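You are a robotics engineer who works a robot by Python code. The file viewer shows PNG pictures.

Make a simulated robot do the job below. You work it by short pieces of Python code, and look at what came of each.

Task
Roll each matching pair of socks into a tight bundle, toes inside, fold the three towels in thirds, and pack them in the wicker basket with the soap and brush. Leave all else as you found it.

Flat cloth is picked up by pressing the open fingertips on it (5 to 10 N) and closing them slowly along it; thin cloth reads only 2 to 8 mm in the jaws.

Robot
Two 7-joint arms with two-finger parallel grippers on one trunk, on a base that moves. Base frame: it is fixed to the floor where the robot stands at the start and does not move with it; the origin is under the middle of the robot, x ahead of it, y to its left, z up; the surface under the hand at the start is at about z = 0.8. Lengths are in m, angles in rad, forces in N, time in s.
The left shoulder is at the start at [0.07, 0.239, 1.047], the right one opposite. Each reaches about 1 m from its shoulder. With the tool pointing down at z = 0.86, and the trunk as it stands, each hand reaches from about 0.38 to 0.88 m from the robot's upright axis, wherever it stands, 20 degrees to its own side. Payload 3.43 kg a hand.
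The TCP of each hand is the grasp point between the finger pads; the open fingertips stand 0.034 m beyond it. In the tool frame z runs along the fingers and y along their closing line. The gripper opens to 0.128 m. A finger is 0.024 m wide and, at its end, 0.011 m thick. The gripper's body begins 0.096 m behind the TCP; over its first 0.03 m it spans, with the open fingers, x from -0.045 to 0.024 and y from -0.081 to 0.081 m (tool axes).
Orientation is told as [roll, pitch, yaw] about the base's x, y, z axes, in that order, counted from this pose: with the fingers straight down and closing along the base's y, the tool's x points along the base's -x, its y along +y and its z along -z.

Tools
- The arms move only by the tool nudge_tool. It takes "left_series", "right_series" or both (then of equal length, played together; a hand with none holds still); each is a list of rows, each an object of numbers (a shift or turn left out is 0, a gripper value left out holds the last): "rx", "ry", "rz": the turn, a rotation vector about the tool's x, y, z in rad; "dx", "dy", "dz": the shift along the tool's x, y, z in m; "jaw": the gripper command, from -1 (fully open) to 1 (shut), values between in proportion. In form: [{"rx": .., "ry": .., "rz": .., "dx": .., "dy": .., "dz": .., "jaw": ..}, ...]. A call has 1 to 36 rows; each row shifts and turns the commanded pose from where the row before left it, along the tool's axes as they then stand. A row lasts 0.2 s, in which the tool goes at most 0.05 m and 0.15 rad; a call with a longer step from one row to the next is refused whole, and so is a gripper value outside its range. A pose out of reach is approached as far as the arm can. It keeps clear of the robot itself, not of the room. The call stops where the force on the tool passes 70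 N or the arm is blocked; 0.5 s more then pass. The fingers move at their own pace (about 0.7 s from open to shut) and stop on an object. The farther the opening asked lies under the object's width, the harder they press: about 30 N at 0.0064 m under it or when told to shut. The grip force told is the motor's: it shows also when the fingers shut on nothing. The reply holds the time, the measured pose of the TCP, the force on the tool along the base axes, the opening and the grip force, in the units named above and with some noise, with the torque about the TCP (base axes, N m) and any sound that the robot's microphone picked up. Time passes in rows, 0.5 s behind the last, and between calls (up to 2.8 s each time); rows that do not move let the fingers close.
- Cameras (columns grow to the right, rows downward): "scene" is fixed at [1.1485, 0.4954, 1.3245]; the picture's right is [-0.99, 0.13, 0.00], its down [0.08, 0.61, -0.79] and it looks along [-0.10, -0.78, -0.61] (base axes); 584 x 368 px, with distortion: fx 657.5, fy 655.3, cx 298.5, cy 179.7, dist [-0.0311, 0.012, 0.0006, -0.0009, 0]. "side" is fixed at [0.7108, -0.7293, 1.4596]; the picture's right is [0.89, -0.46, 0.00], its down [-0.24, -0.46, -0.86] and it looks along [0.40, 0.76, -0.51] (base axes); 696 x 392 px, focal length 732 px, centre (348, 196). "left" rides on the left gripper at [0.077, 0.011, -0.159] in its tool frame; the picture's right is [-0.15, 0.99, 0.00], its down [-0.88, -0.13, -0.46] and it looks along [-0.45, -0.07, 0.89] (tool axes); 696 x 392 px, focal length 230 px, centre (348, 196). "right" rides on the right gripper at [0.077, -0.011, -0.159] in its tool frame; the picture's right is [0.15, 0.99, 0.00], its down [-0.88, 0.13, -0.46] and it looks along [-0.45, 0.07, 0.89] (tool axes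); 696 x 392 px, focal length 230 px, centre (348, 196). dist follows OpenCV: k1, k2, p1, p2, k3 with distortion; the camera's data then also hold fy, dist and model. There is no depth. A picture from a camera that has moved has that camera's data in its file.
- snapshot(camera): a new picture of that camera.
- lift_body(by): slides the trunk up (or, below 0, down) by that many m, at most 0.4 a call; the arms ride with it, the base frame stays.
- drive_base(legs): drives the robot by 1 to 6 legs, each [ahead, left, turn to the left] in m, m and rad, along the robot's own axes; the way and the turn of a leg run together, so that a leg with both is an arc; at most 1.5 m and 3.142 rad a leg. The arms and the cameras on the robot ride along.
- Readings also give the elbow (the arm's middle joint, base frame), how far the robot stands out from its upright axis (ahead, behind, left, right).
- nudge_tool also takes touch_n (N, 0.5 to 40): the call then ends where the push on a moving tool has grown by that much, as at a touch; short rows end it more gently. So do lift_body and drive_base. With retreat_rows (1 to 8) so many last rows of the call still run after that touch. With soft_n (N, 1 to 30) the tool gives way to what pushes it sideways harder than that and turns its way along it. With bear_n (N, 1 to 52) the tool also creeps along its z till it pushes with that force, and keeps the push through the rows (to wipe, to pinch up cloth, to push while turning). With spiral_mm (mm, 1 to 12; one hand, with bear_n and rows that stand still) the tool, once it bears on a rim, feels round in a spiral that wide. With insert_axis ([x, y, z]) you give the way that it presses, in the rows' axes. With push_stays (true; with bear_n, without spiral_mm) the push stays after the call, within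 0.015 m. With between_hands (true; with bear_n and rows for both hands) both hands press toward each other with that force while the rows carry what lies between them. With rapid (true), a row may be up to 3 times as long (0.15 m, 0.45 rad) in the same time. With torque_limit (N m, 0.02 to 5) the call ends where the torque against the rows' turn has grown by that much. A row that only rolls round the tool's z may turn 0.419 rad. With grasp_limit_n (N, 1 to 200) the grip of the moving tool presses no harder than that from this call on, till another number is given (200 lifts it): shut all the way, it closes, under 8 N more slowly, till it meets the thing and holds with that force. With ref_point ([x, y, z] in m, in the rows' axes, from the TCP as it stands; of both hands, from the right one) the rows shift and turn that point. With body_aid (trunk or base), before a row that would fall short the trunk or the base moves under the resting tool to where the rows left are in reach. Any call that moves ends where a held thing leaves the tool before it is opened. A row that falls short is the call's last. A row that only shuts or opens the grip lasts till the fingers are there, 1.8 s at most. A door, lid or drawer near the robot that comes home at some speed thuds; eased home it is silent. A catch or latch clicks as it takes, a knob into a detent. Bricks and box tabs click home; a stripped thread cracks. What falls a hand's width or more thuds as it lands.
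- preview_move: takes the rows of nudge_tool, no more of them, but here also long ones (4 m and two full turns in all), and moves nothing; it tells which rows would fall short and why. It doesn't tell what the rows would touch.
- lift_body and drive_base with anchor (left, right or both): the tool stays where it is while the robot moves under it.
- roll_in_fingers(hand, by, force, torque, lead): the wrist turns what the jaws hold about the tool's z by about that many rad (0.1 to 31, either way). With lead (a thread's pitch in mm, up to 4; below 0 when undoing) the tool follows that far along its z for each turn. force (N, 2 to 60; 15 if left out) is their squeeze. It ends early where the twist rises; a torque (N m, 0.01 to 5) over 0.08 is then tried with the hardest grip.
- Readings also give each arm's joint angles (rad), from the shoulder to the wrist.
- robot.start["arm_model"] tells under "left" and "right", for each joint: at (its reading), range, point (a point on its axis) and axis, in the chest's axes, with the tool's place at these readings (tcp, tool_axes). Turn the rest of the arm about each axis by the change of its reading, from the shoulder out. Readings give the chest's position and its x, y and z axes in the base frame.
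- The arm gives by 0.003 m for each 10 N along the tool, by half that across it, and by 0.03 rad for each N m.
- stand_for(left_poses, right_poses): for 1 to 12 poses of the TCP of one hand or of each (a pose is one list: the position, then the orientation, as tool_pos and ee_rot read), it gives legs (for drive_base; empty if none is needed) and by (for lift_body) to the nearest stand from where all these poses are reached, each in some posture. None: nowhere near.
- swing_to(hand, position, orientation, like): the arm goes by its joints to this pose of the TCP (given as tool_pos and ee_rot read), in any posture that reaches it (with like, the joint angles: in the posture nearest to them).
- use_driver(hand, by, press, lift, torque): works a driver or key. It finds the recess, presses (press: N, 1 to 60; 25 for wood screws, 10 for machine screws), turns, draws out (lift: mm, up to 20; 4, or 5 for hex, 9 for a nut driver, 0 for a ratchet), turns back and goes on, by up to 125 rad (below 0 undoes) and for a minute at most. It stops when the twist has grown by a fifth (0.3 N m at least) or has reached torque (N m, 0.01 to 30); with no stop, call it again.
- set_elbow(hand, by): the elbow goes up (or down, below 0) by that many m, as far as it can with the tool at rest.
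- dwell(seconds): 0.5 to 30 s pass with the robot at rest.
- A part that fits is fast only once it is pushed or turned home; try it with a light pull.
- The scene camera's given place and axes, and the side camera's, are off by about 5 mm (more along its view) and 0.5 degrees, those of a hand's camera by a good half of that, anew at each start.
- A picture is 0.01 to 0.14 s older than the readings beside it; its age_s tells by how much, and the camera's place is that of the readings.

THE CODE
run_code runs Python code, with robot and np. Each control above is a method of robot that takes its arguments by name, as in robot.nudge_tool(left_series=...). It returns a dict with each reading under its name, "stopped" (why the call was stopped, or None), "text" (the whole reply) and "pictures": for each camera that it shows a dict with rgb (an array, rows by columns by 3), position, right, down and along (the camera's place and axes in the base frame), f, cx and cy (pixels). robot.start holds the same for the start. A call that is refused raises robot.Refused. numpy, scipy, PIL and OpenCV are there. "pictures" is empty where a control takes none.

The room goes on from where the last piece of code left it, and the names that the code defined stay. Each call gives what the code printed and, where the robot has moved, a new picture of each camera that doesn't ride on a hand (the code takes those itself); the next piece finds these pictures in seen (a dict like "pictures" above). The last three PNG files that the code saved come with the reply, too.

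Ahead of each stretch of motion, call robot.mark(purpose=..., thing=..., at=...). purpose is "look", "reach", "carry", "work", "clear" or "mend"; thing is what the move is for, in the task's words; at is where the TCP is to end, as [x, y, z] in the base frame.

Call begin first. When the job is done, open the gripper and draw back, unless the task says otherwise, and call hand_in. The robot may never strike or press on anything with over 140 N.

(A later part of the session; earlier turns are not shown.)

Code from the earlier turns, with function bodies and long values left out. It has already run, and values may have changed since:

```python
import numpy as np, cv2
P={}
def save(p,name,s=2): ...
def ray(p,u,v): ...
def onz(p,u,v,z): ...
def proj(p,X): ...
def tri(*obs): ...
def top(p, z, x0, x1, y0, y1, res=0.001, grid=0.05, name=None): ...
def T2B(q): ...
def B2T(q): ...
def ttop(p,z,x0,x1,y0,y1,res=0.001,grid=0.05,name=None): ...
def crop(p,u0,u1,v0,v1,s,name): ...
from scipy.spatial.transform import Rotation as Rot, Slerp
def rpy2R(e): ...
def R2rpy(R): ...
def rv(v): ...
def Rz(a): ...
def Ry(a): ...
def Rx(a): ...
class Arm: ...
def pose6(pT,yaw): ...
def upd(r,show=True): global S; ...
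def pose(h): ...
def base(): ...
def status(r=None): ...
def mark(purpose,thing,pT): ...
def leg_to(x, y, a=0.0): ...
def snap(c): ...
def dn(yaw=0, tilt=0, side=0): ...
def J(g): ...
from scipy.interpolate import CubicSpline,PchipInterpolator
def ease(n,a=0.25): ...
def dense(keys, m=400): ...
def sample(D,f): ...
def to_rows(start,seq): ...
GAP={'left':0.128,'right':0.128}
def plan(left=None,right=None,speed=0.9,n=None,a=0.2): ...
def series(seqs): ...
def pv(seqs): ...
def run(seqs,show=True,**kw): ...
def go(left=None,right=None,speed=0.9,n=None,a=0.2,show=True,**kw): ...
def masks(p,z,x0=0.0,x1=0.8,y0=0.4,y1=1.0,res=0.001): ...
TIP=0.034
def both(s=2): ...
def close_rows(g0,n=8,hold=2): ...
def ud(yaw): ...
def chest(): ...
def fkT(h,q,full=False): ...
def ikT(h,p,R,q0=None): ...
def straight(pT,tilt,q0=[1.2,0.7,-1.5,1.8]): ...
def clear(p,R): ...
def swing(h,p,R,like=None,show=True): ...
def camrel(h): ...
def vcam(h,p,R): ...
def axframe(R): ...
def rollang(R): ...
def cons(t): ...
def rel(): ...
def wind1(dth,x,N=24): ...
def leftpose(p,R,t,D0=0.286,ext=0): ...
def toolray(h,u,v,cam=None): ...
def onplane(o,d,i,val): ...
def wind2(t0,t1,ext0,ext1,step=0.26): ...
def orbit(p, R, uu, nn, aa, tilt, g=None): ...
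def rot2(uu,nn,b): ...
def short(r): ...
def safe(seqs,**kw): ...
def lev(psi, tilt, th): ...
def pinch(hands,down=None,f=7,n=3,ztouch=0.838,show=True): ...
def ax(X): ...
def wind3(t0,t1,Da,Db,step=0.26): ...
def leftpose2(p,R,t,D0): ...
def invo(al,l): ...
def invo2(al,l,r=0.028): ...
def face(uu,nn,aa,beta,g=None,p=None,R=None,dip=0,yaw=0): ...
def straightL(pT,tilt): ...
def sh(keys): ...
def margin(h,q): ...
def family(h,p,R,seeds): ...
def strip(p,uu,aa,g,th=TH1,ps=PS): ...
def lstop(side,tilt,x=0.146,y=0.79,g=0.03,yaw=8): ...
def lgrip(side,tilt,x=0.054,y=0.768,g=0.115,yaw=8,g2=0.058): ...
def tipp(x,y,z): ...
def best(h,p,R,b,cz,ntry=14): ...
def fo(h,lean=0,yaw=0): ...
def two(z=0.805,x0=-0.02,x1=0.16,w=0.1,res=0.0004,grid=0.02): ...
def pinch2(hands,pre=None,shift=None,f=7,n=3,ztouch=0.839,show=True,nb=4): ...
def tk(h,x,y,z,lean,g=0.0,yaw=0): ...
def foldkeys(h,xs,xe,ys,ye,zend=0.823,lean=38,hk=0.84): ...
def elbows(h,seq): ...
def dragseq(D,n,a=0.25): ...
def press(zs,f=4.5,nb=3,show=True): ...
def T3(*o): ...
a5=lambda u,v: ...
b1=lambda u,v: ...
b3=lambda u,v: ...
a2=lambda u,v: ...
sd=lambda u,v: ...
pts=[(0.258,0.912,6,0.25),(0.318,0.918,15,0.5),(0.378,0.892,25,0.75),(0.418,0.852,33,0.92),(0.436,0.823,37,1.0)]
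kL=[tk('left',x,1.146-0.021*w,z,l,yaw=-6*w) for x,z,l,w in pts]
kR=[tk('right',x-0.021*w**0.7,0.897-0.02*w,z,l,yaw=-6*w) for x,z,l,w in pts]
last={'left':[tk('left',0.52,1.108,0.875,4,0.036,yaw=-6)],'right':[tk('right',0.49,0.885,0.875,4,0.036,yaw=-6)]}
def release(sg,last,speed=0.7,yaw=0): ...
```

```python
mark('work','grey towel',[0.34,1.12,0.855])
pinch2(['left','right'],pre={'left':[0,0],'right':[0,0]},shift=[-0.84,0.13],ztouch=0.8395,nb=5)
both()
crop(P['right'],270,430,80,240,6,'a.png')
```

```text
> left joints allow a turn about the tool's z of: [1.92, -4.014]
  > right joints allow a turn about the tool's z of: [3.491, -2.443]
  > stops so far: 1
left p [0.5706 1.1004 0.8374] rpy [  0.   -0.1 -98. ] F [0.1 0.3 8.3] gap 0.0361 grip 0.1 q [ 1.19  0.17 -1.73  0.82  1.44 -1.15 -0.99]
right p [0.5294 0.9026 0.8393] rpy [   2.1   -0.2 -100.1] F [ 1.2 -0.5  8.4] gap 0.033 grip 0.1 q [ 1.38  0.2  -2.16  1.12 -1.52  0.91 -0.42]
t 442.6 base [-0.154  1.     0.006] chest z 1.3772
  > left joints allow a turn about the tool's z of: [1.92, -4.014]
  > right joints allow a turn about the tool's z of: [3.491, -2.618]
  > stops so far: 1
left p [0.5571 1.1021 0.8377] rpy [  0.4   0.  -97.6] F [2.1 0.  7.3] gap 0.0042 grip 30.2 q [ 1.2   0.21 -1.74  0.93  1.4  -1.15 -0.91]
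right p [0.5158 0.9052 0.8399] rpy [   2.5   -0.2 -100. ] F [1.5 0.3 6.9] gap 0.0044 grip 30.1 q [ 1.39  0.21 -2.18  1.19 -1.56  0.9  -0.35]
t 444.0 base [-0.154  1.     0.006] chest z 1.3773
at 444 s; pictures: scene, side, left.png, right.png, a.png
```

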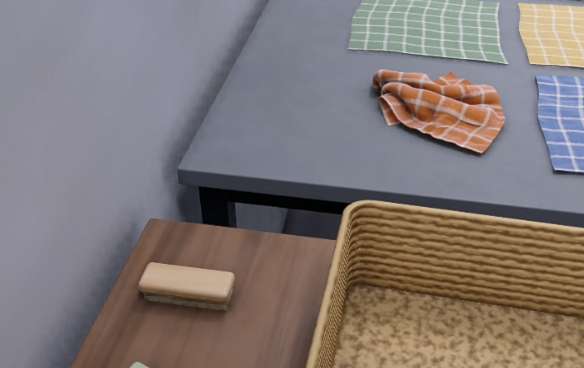

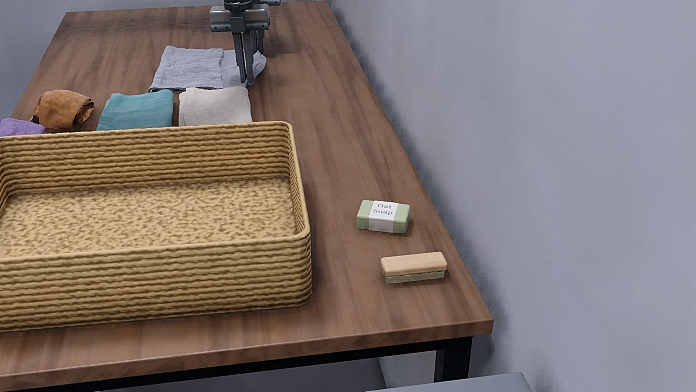

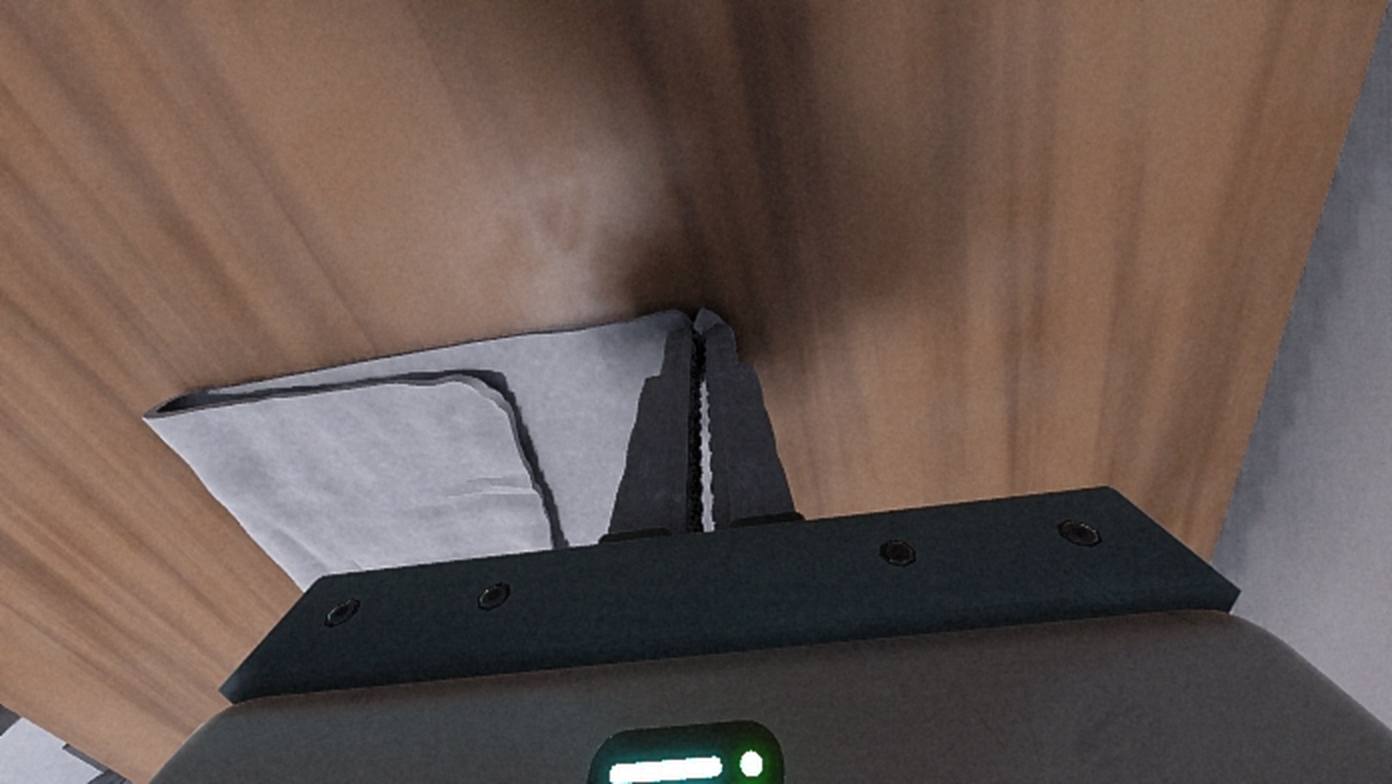

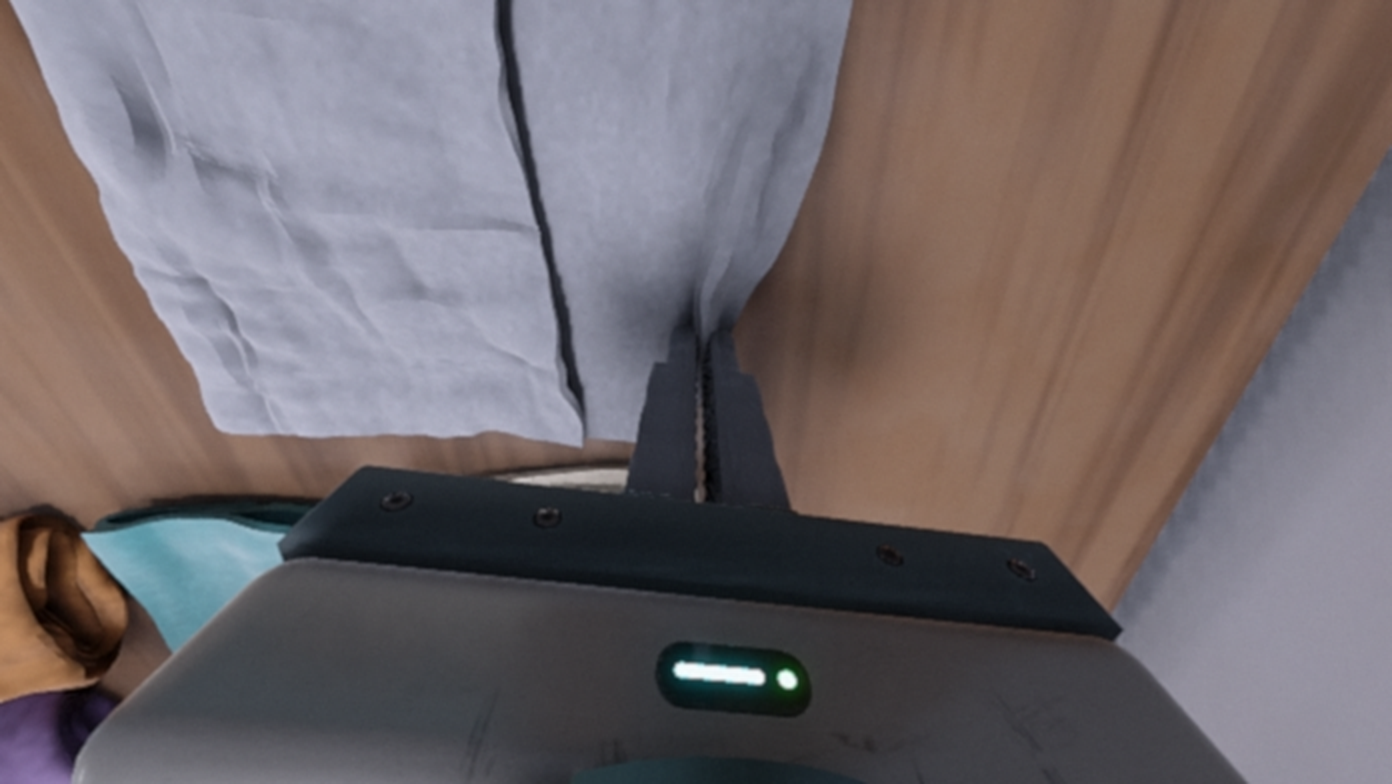

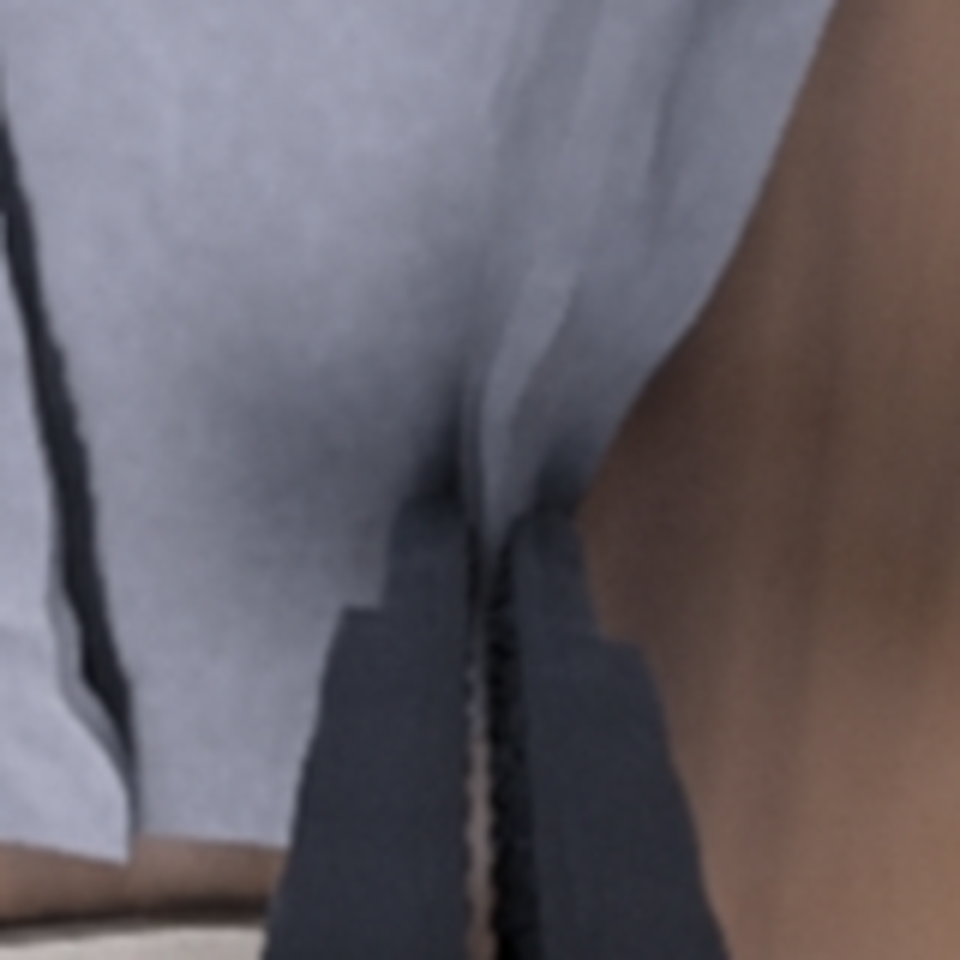

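```python
def foldkeys2(h,ps,xe,ye,y0,y1,zend=0.829,lean=34,hk=0.9):
    xs,ys=ps[0],ps[1];xm=(xs+xe)/2;L=abs(xe-xs)/2;sg=np.sign(xe-xs);ks=[]
    for a in(25,55,90,125,155,180):
        w=a/180;ar=np.radians(a)
        ks.append(tk(h,xm-sg*L*np.cos(ar)*(1-0.08*np.sin(ar)),ys+(ye-ys)*w,0.804+hk*L*np.sin(ar)+(zend-0.804)*w**2,sg*lean*w**1.2,yaw=y0+(y1-y0)*w))
    return ks
kl=foldkeys2('left',pose('left')[0],0.357,1.119,-8,-2);kr=foldkeys2('right',pose('right')[0],0.392,0.920,-10,-2,zend=0.83)
def sync(ks,n,a=0.2):
    # sample several hands at the same key fraction
    out={}
    for h,k in ks.items():
        p,R=pose(h);kk=[(p,R,GAP[h])]+k;s=np.linspace(0,1,len(kk));u=ease(n,a).clip(0,1)
        pp=PchipInterpolator(s,np.array([x[0] for x in kk]))(u);RR=Slerp(s,Rot.from_matrix([x[1] for x in kk]))(u).as_matrix();g=np.interp(u,s,[x[2] for x in kk])
        out[h]=[(pp[i],RR[i],g[i]) for i in range(n)]
    return out
safe(sync({'left':kl,'right':kr},14))
two(z=0.818,x0=0.26,x1=0.52,w=0.12,res=0.0004)
```

```text
preview 14 rows: every row is in reach
  > left joints allow a turn about the tool's z of: [3.84, -4.363]
  > right joints allow a turn about the tool's z of: [2.793, -3.84]
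  > stops so far: 1
left p [0.3363 1.122  0.8548] rpy [ 33.4  -0.2 -92.4] F [-0.9 -0.2 -0.6] gap 0.004 grip 29.3 q [ 1.02  0.57 -1.95  2.1   0.2  -1.4   0.26]
right p [0.3714 0.9203 0.8564] rpy [ 33.5   0.  -91.9] F [-0.4  2.2  1.9] gap 0.0044 grip 29.6 q [ 1.3   0.3  -2.26  1.97 -2.75  1.32  0.63]
t 447.9 base [-0.154  1.     0.006] chest z 1.3776
at 448 s; pictures: scene, side, left.png, right.png, top.png
```

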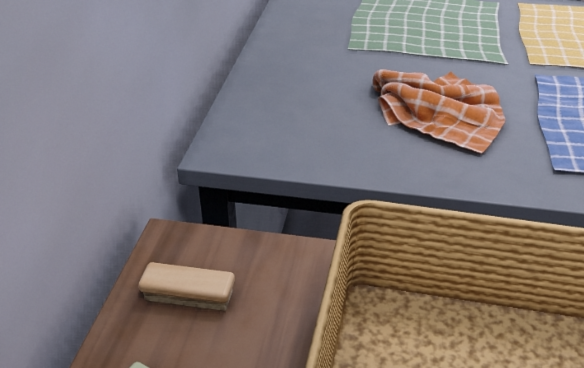

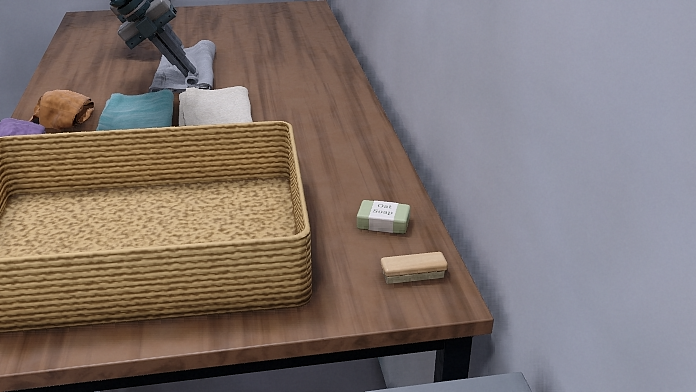

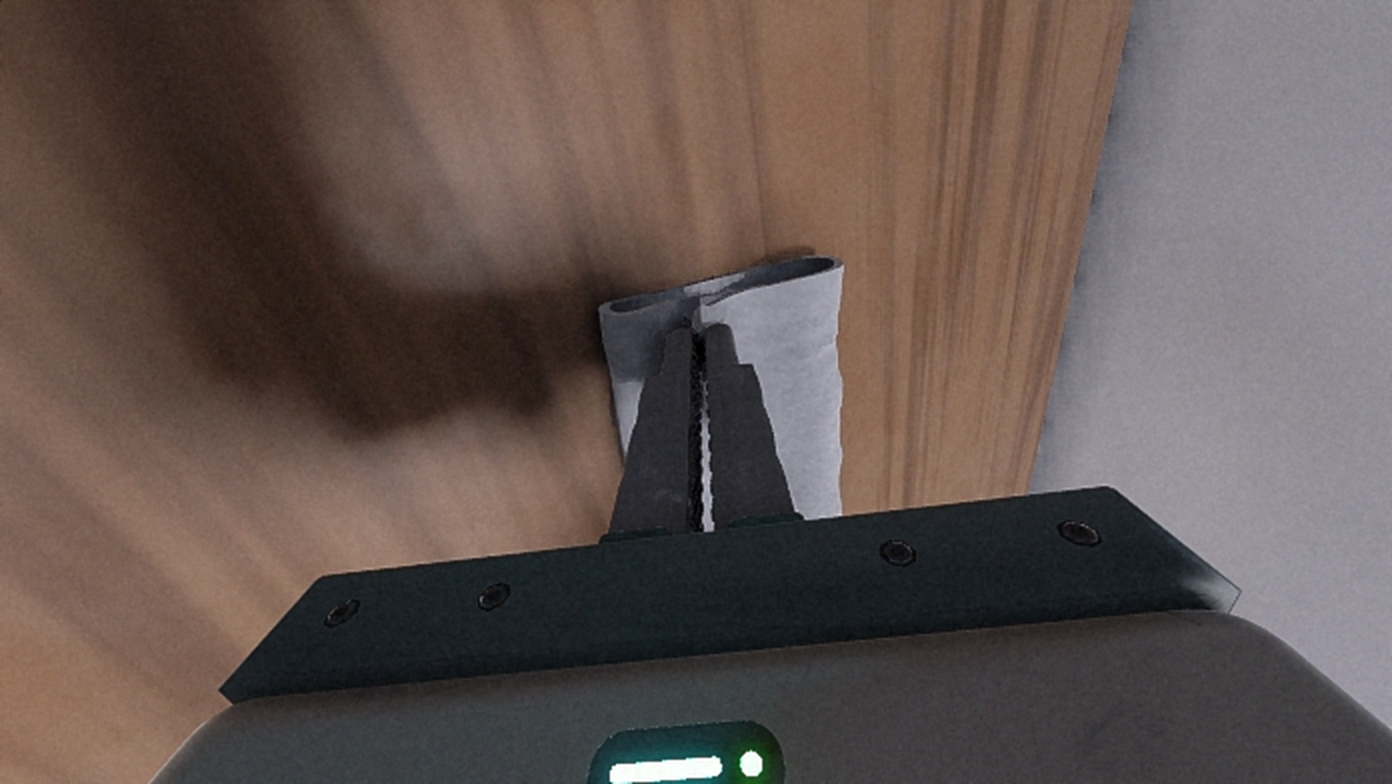

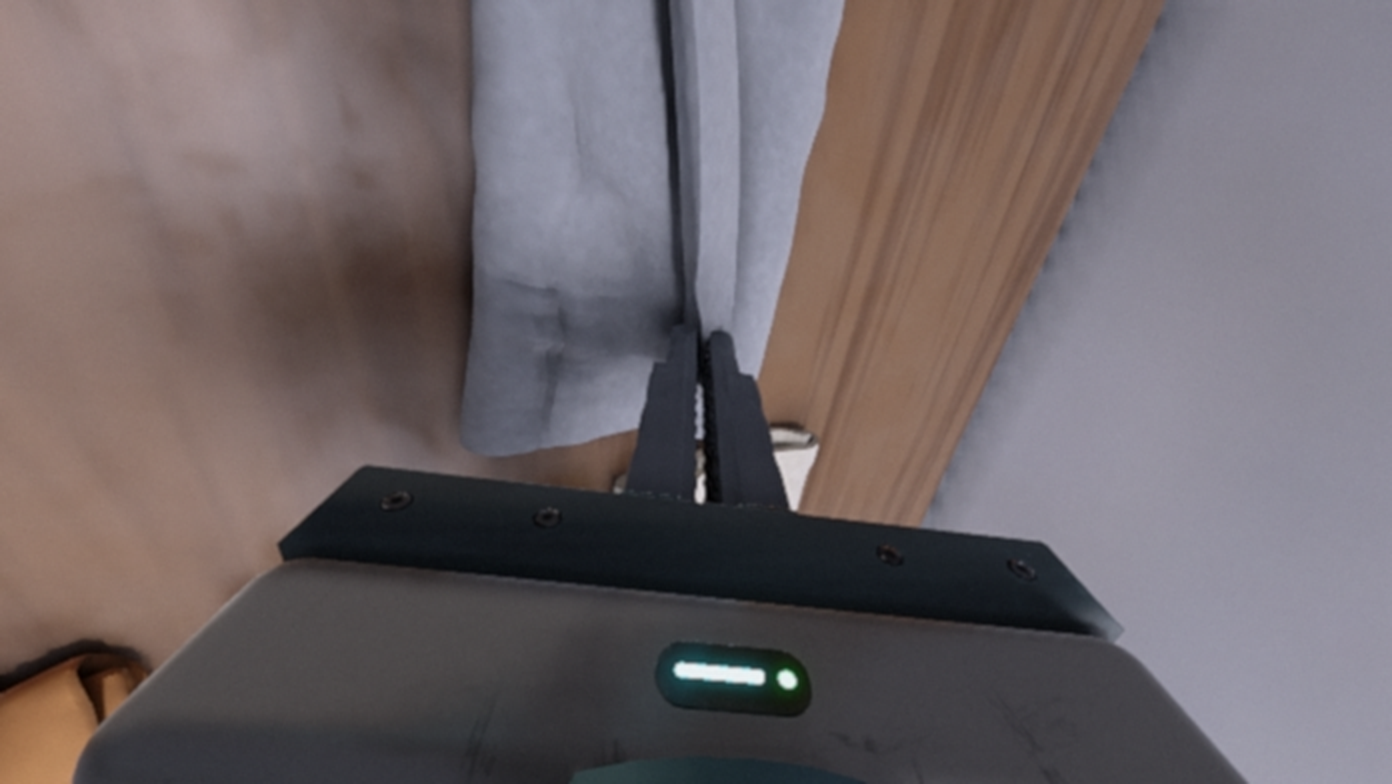

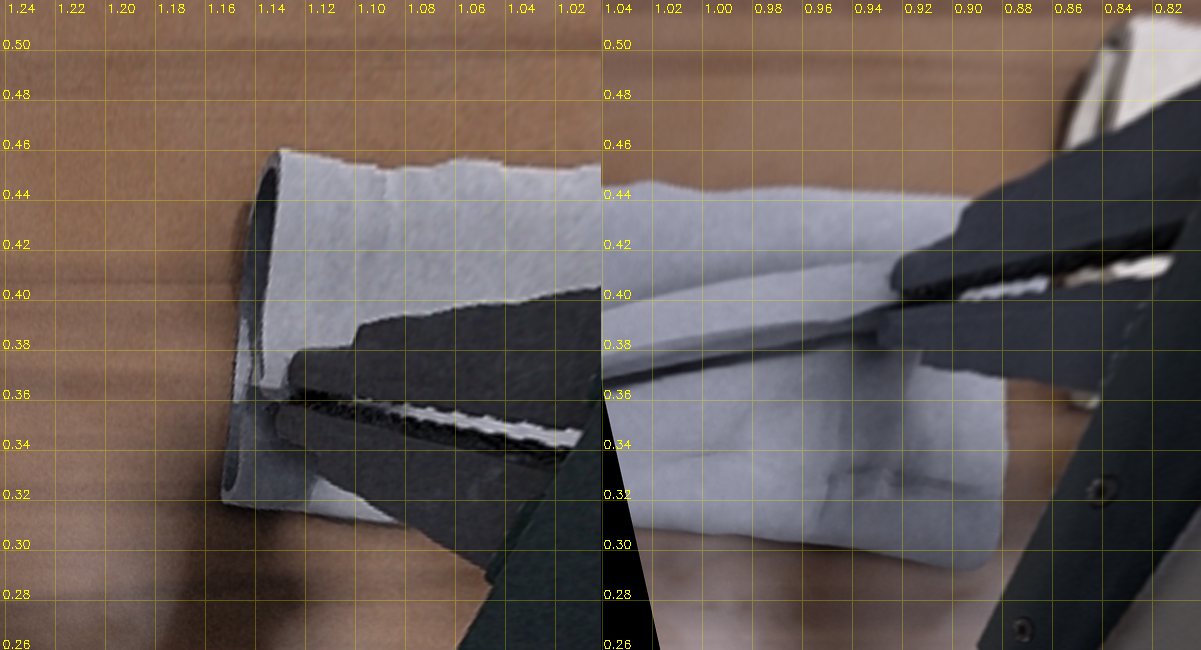

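```python
last={'left':[tk('left',0.315,1.122,0.885,-6,0.04,yaw=-3)],'right':[tk('right',0.335,0.915,0.885,-6,0.04,yaw=-3)]}
mark('clear','grey towel',last['left'][-1][0])
safe(release(-1,last,yaw=-2))
two(z=0.818,x0=0.24,x1=0.52,w=0.13,res=0.0004)
snap('side');crop(P['side'],135,245,30,105,9,'a.png')
```

```text
preview 6 rows: every row is in reach
  > left joints allow a turn about the tool's z of: [3.491, -3.665]
  > right joints allow a turn about the tool's z of: [3.491, -3.491]
  > stops so far: 1
left p [0.311  1.1217 0.919 ] rpy [  6.1   0.  -92.9] F [ 0.1 -0.3 -0.5] gap 0.0398 grip 0.0 q [ 1.23  0.58 -1.83  2.11  0.97 -1.35  0.02]
right p [0.3313 0.9155 0.9187] rpy [  6.2   0.  -93.1] F [0.  0.2 0.6] gap 0.0387 grip 0.2 q [ 1.51  0.37 -2.17  2.02 -2.05  1.08  0.3 ]
t 454.7 base [-0.154  1.     0.006] chest z 1.377
at 455 s; pictures: scene, side, right.png, top.png, a.png
```

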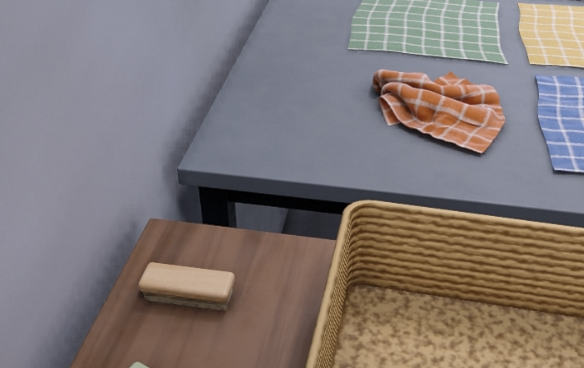

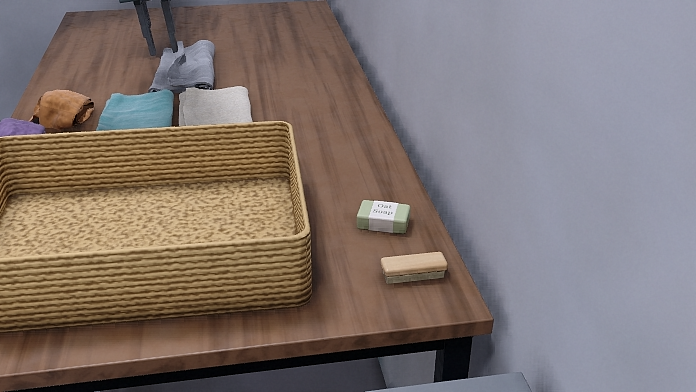

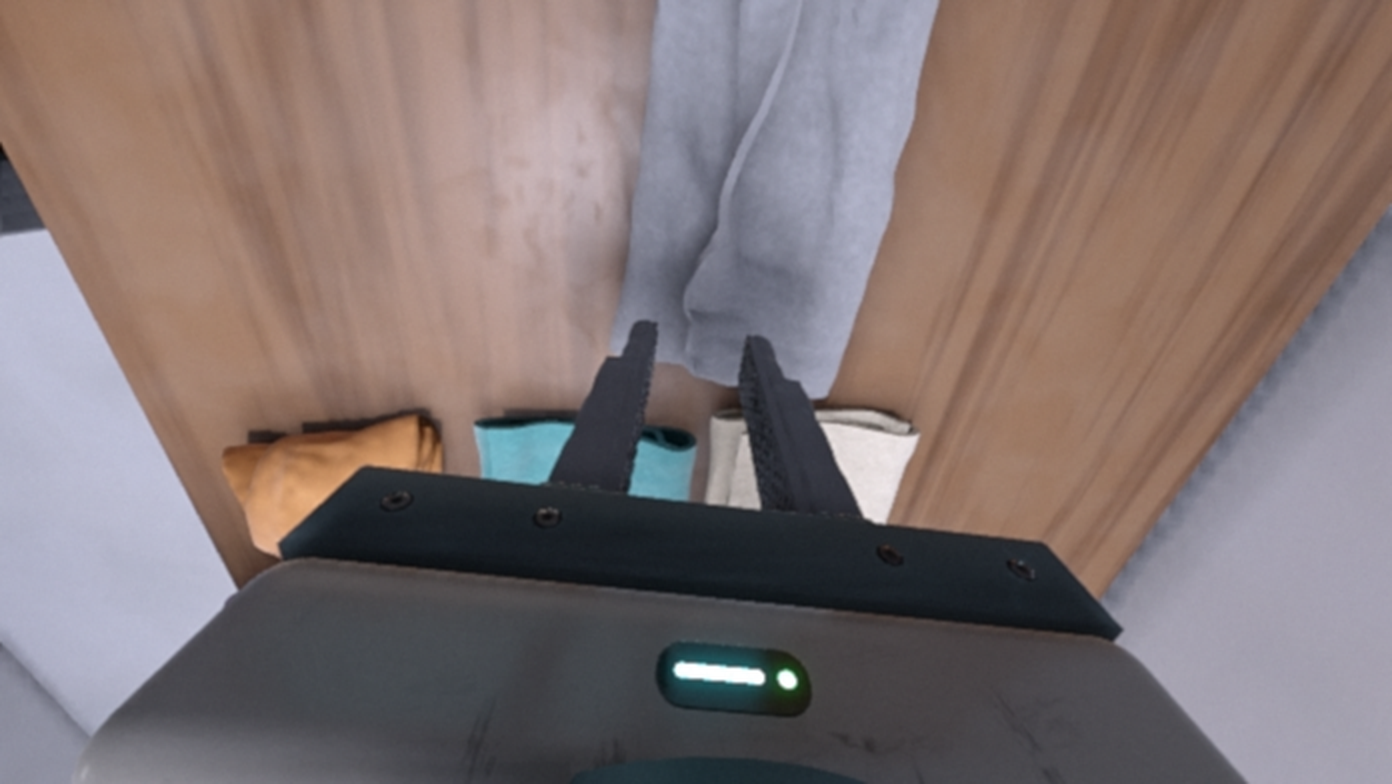

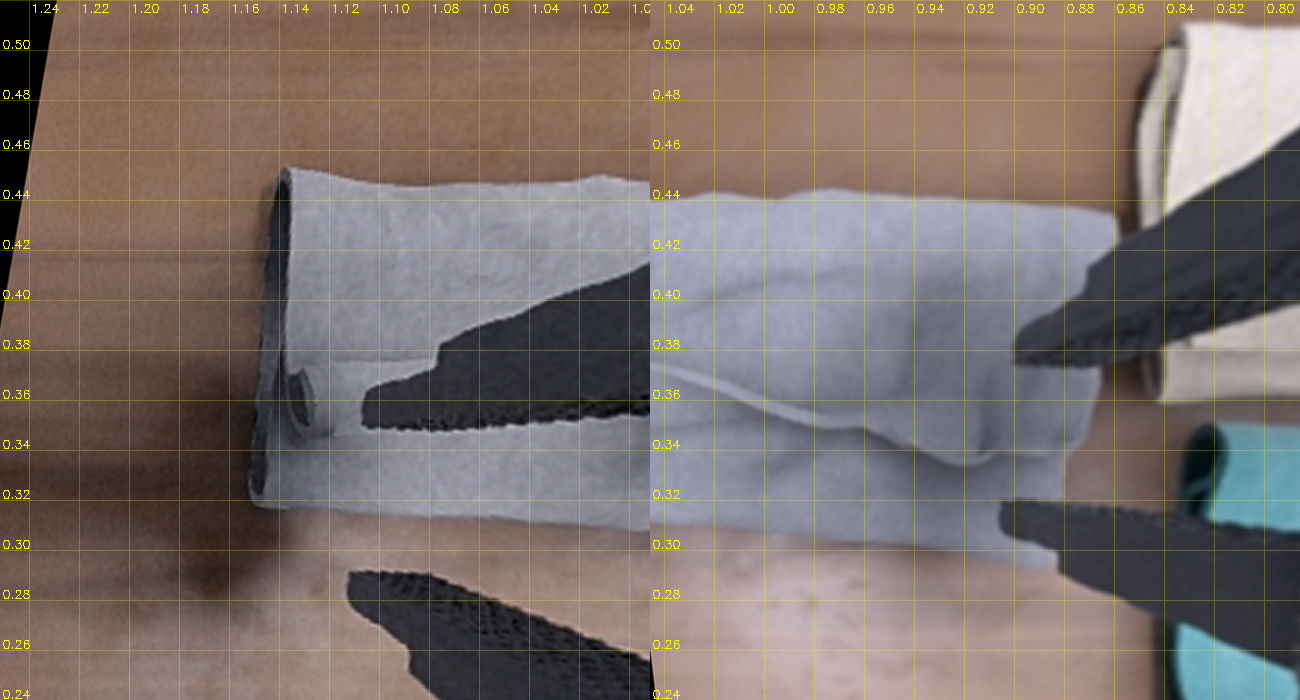

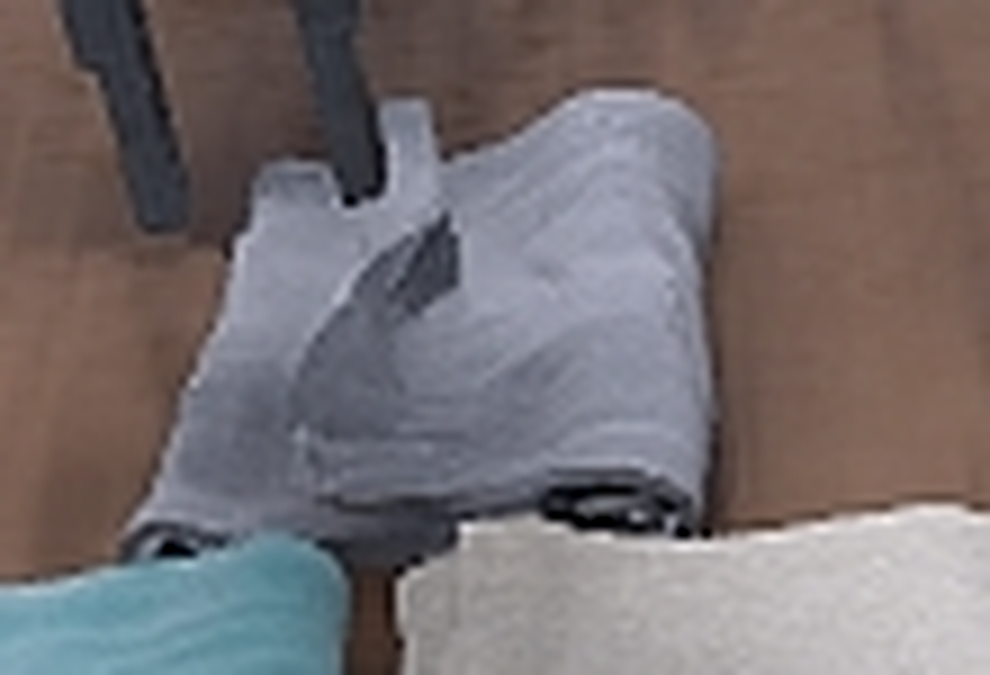

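```python
crop(P['left'],300,480,110,280,6,'a.png')
crop(P['right'],290,480,0,220,5,'b.png')
```

```text
at 455 s; pictures: a.png, b.png
```

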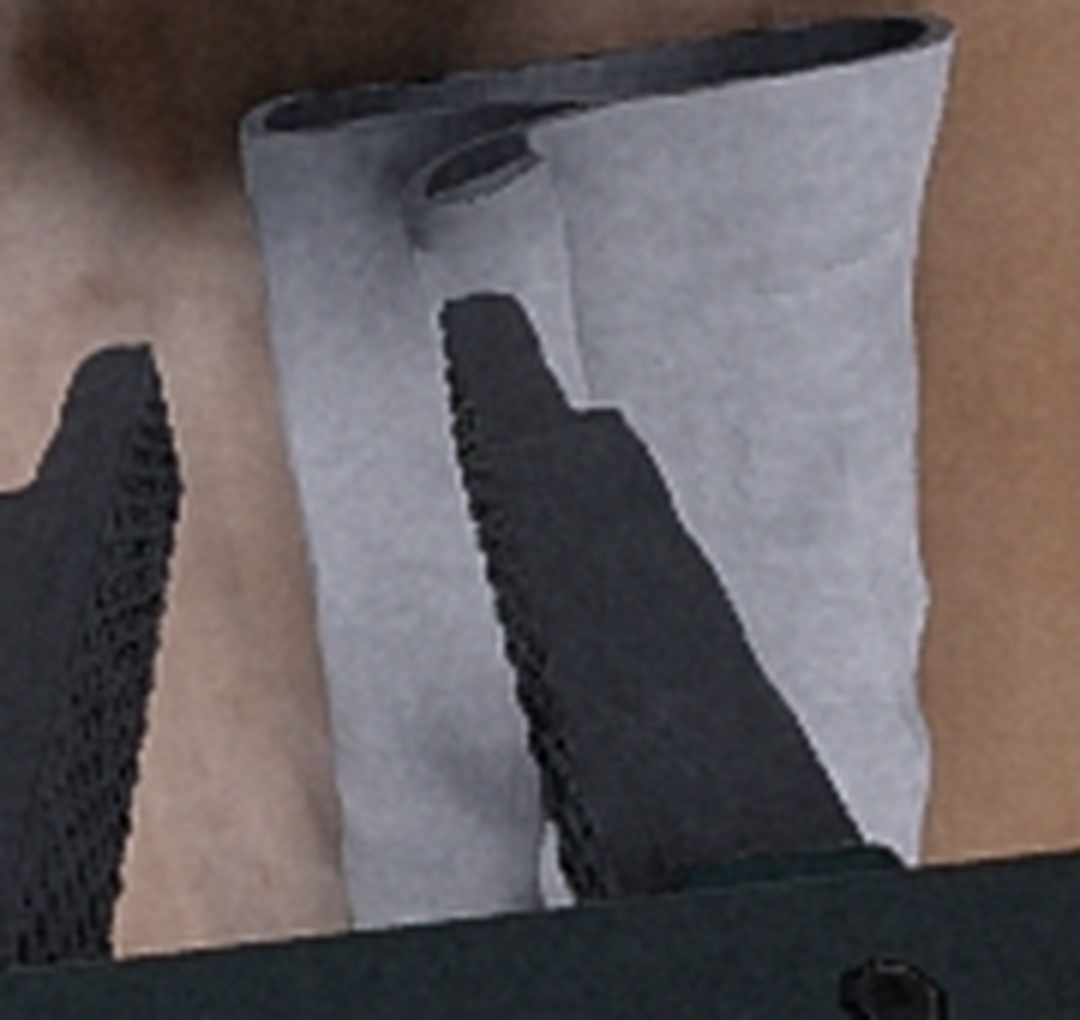

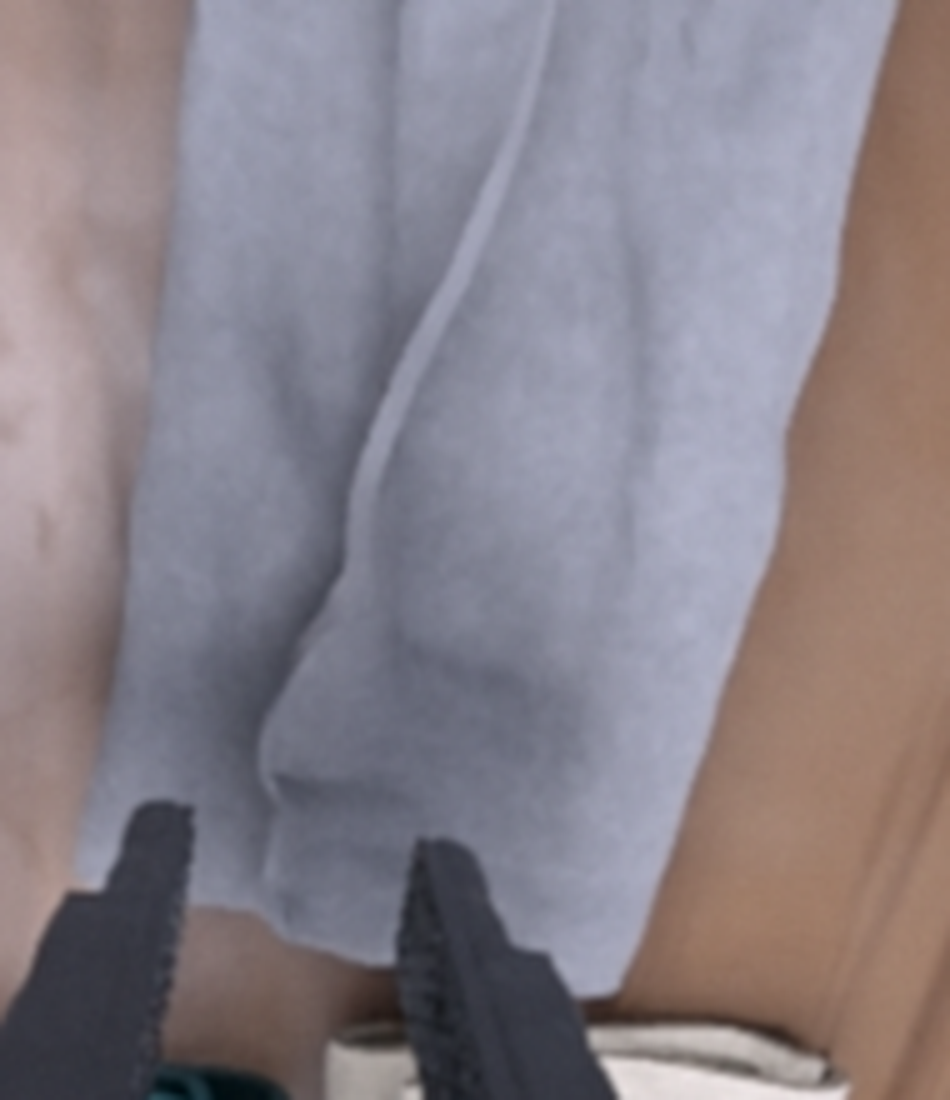

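```python
ks=[tk('left',0.37,1.10,0.875,8,0.012),tk('left',0.405,1.092,0.845,16,0.003),tk('left',0.398,1.09,0.8265,20,0.003),tk('left',0.36,1.09,0.825,20,0.003),tk('left',0.325,1.09,0.829,16,0.003),tk('left',0.295,1.095,0.86,8,0.003)]
mark('mend','grey towel',ks[-2][0])
safe(plan(left=ks,speed=0.55))
two(z=0.818,x0=0.24,x1=0.52,w=0.13,res=0.0004)
snap('side');crop(P['side'],135,245,30,105,9,'a.png')
```

```text
preview 14 rows: every row is in reach
  > left joints allow a turn about the tool's z of: [2.967, -3.491]
  > stops so far: 1
left p [0.3005 1.0942 0.893 ] rpy [ -8.    0.3 -90. ] F [ 0.8  0.1 -0.5] gap 0.0022 grip 0.1 q [ 1.21  0.49 -1.81  1.91  1.26 -1.32 -0.09]
right p [0.3316 0.9152 0.9184] rpy [  6.2   0.  -93.1] F [-0.1  0.4  0.5] gap 0.0387 grip 0.1 q [ 1.51  0.37 -2.17  2.02 -2.05  1.08  0.3 ]
t 457.8 base [-0.154  1.     0.006] chest z 1.3767
at 458 s; pictures: scene, side, right.png, top.png, a.png
```

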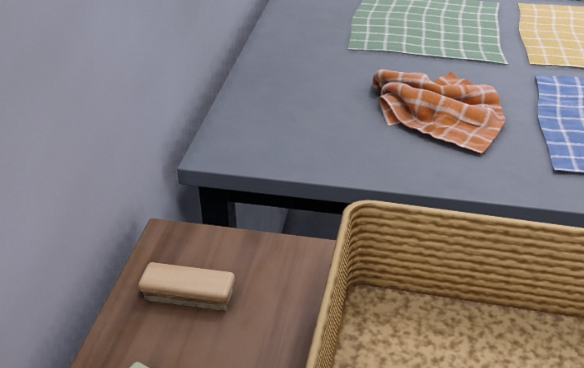

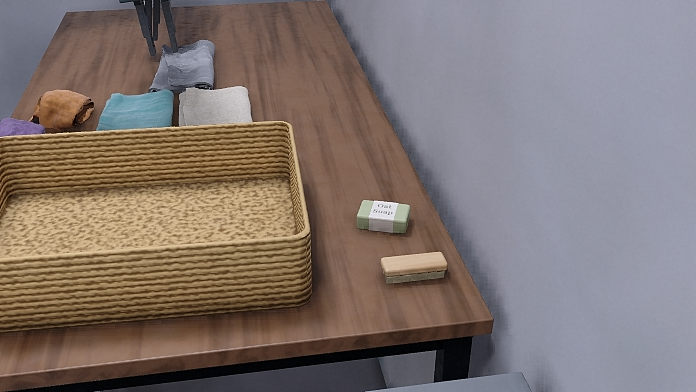

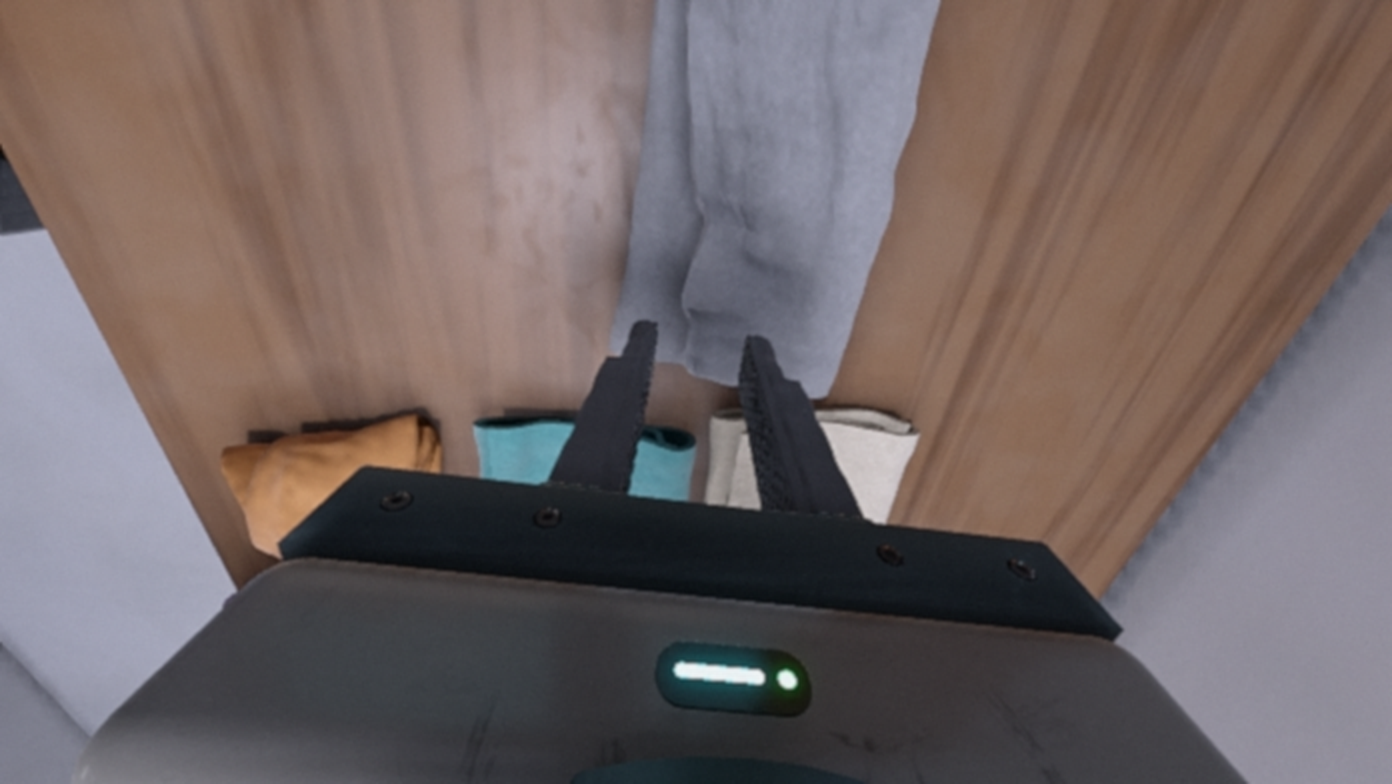

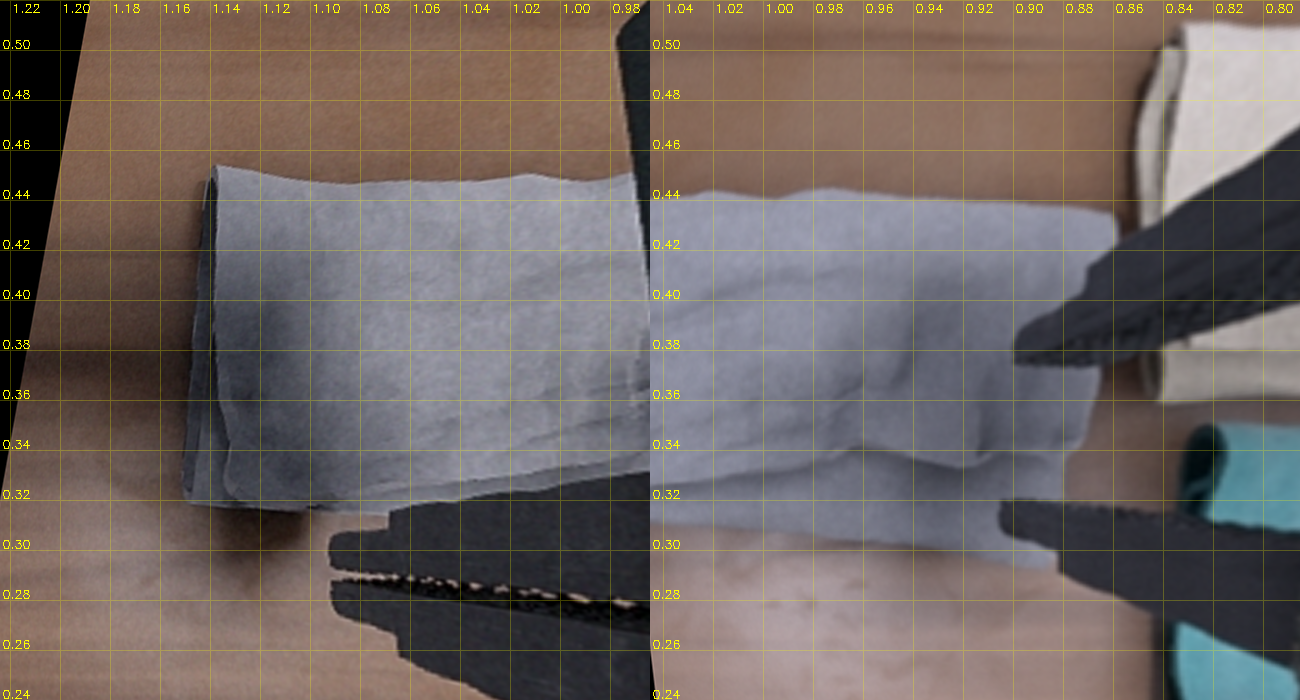

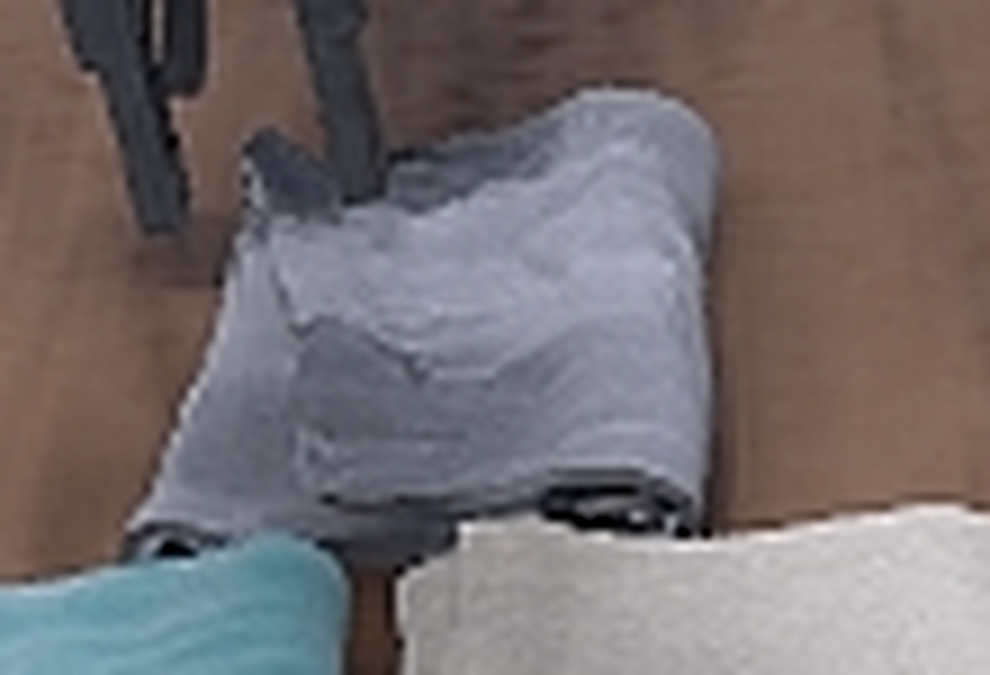

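```python
def ek(h,x,y,z,lean,g=0.0,yaw=0,tilt=0):
    # closing along y; lean>0: wrist outward, fingers pointing at the other hand
    R=dn(yaw,tilt,-lean if h=='left' else lean);return (np.array([x,y,z])-TIP*R[:,2],R,g)
kL=[(np.array([0.34,1.115,0.925]),dn(-55,0,-3),0.025),ek('left',0.385,1.102,0.875,1,0.052,yaw=-12),ek('left',0.386,1.100,0.838,1,0.052,yaw=-3)]
kR=[(np.array([0.35,0.89,0.93]),dn(-55,0,3),0.045),ek('right',0.372,0.905,0.875,1,0.052,yaw=-12),ek('right',0.374,0.908,0.838,1,0.052,yaw=-3)]
sq=plan(left=kL,right=kR,speed=0.85)
print(elbows('left',sq['left'])[:,1].max())
mark('reach','grey towel',kL[-1][0])
safe(sq)
two(z=0.818,x0=0.26,x1=0.5,w=0.1,res=0.0004)
```

```text
1.442
preview 16 rows: every row is in reach
  > left joints allow a turn about the tool's z of: [4.363, -2.443]
  > right joints allow a turn about the tool's z of: [5.411, -1.396]
  > stops so far: 1
left p [0.3851 1.1015 0.8731] rpy [-0.9 -0.2 -2.9] F [ 0.1 -0.4  0. ] gap 0.0513 grip 0.0 q [ 1.09  0.49 -1.63  1.74  1.09 -1.35  1.26]
right p [0.3746 0.9071 0.8724] rpy [ 1.2  0.4 -3.2] F [-0.1  0.6  0.2] gap 0.0517 grip 0.0 q [ 1.47  0.35 -2.21  1.76 -1.82  0.91 -1.57]
t 461.3 base [-0.154  1.     0.006] chest z 1.3766
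at 461 s; pictures: scene, side, left.png, right.png, top.png
```

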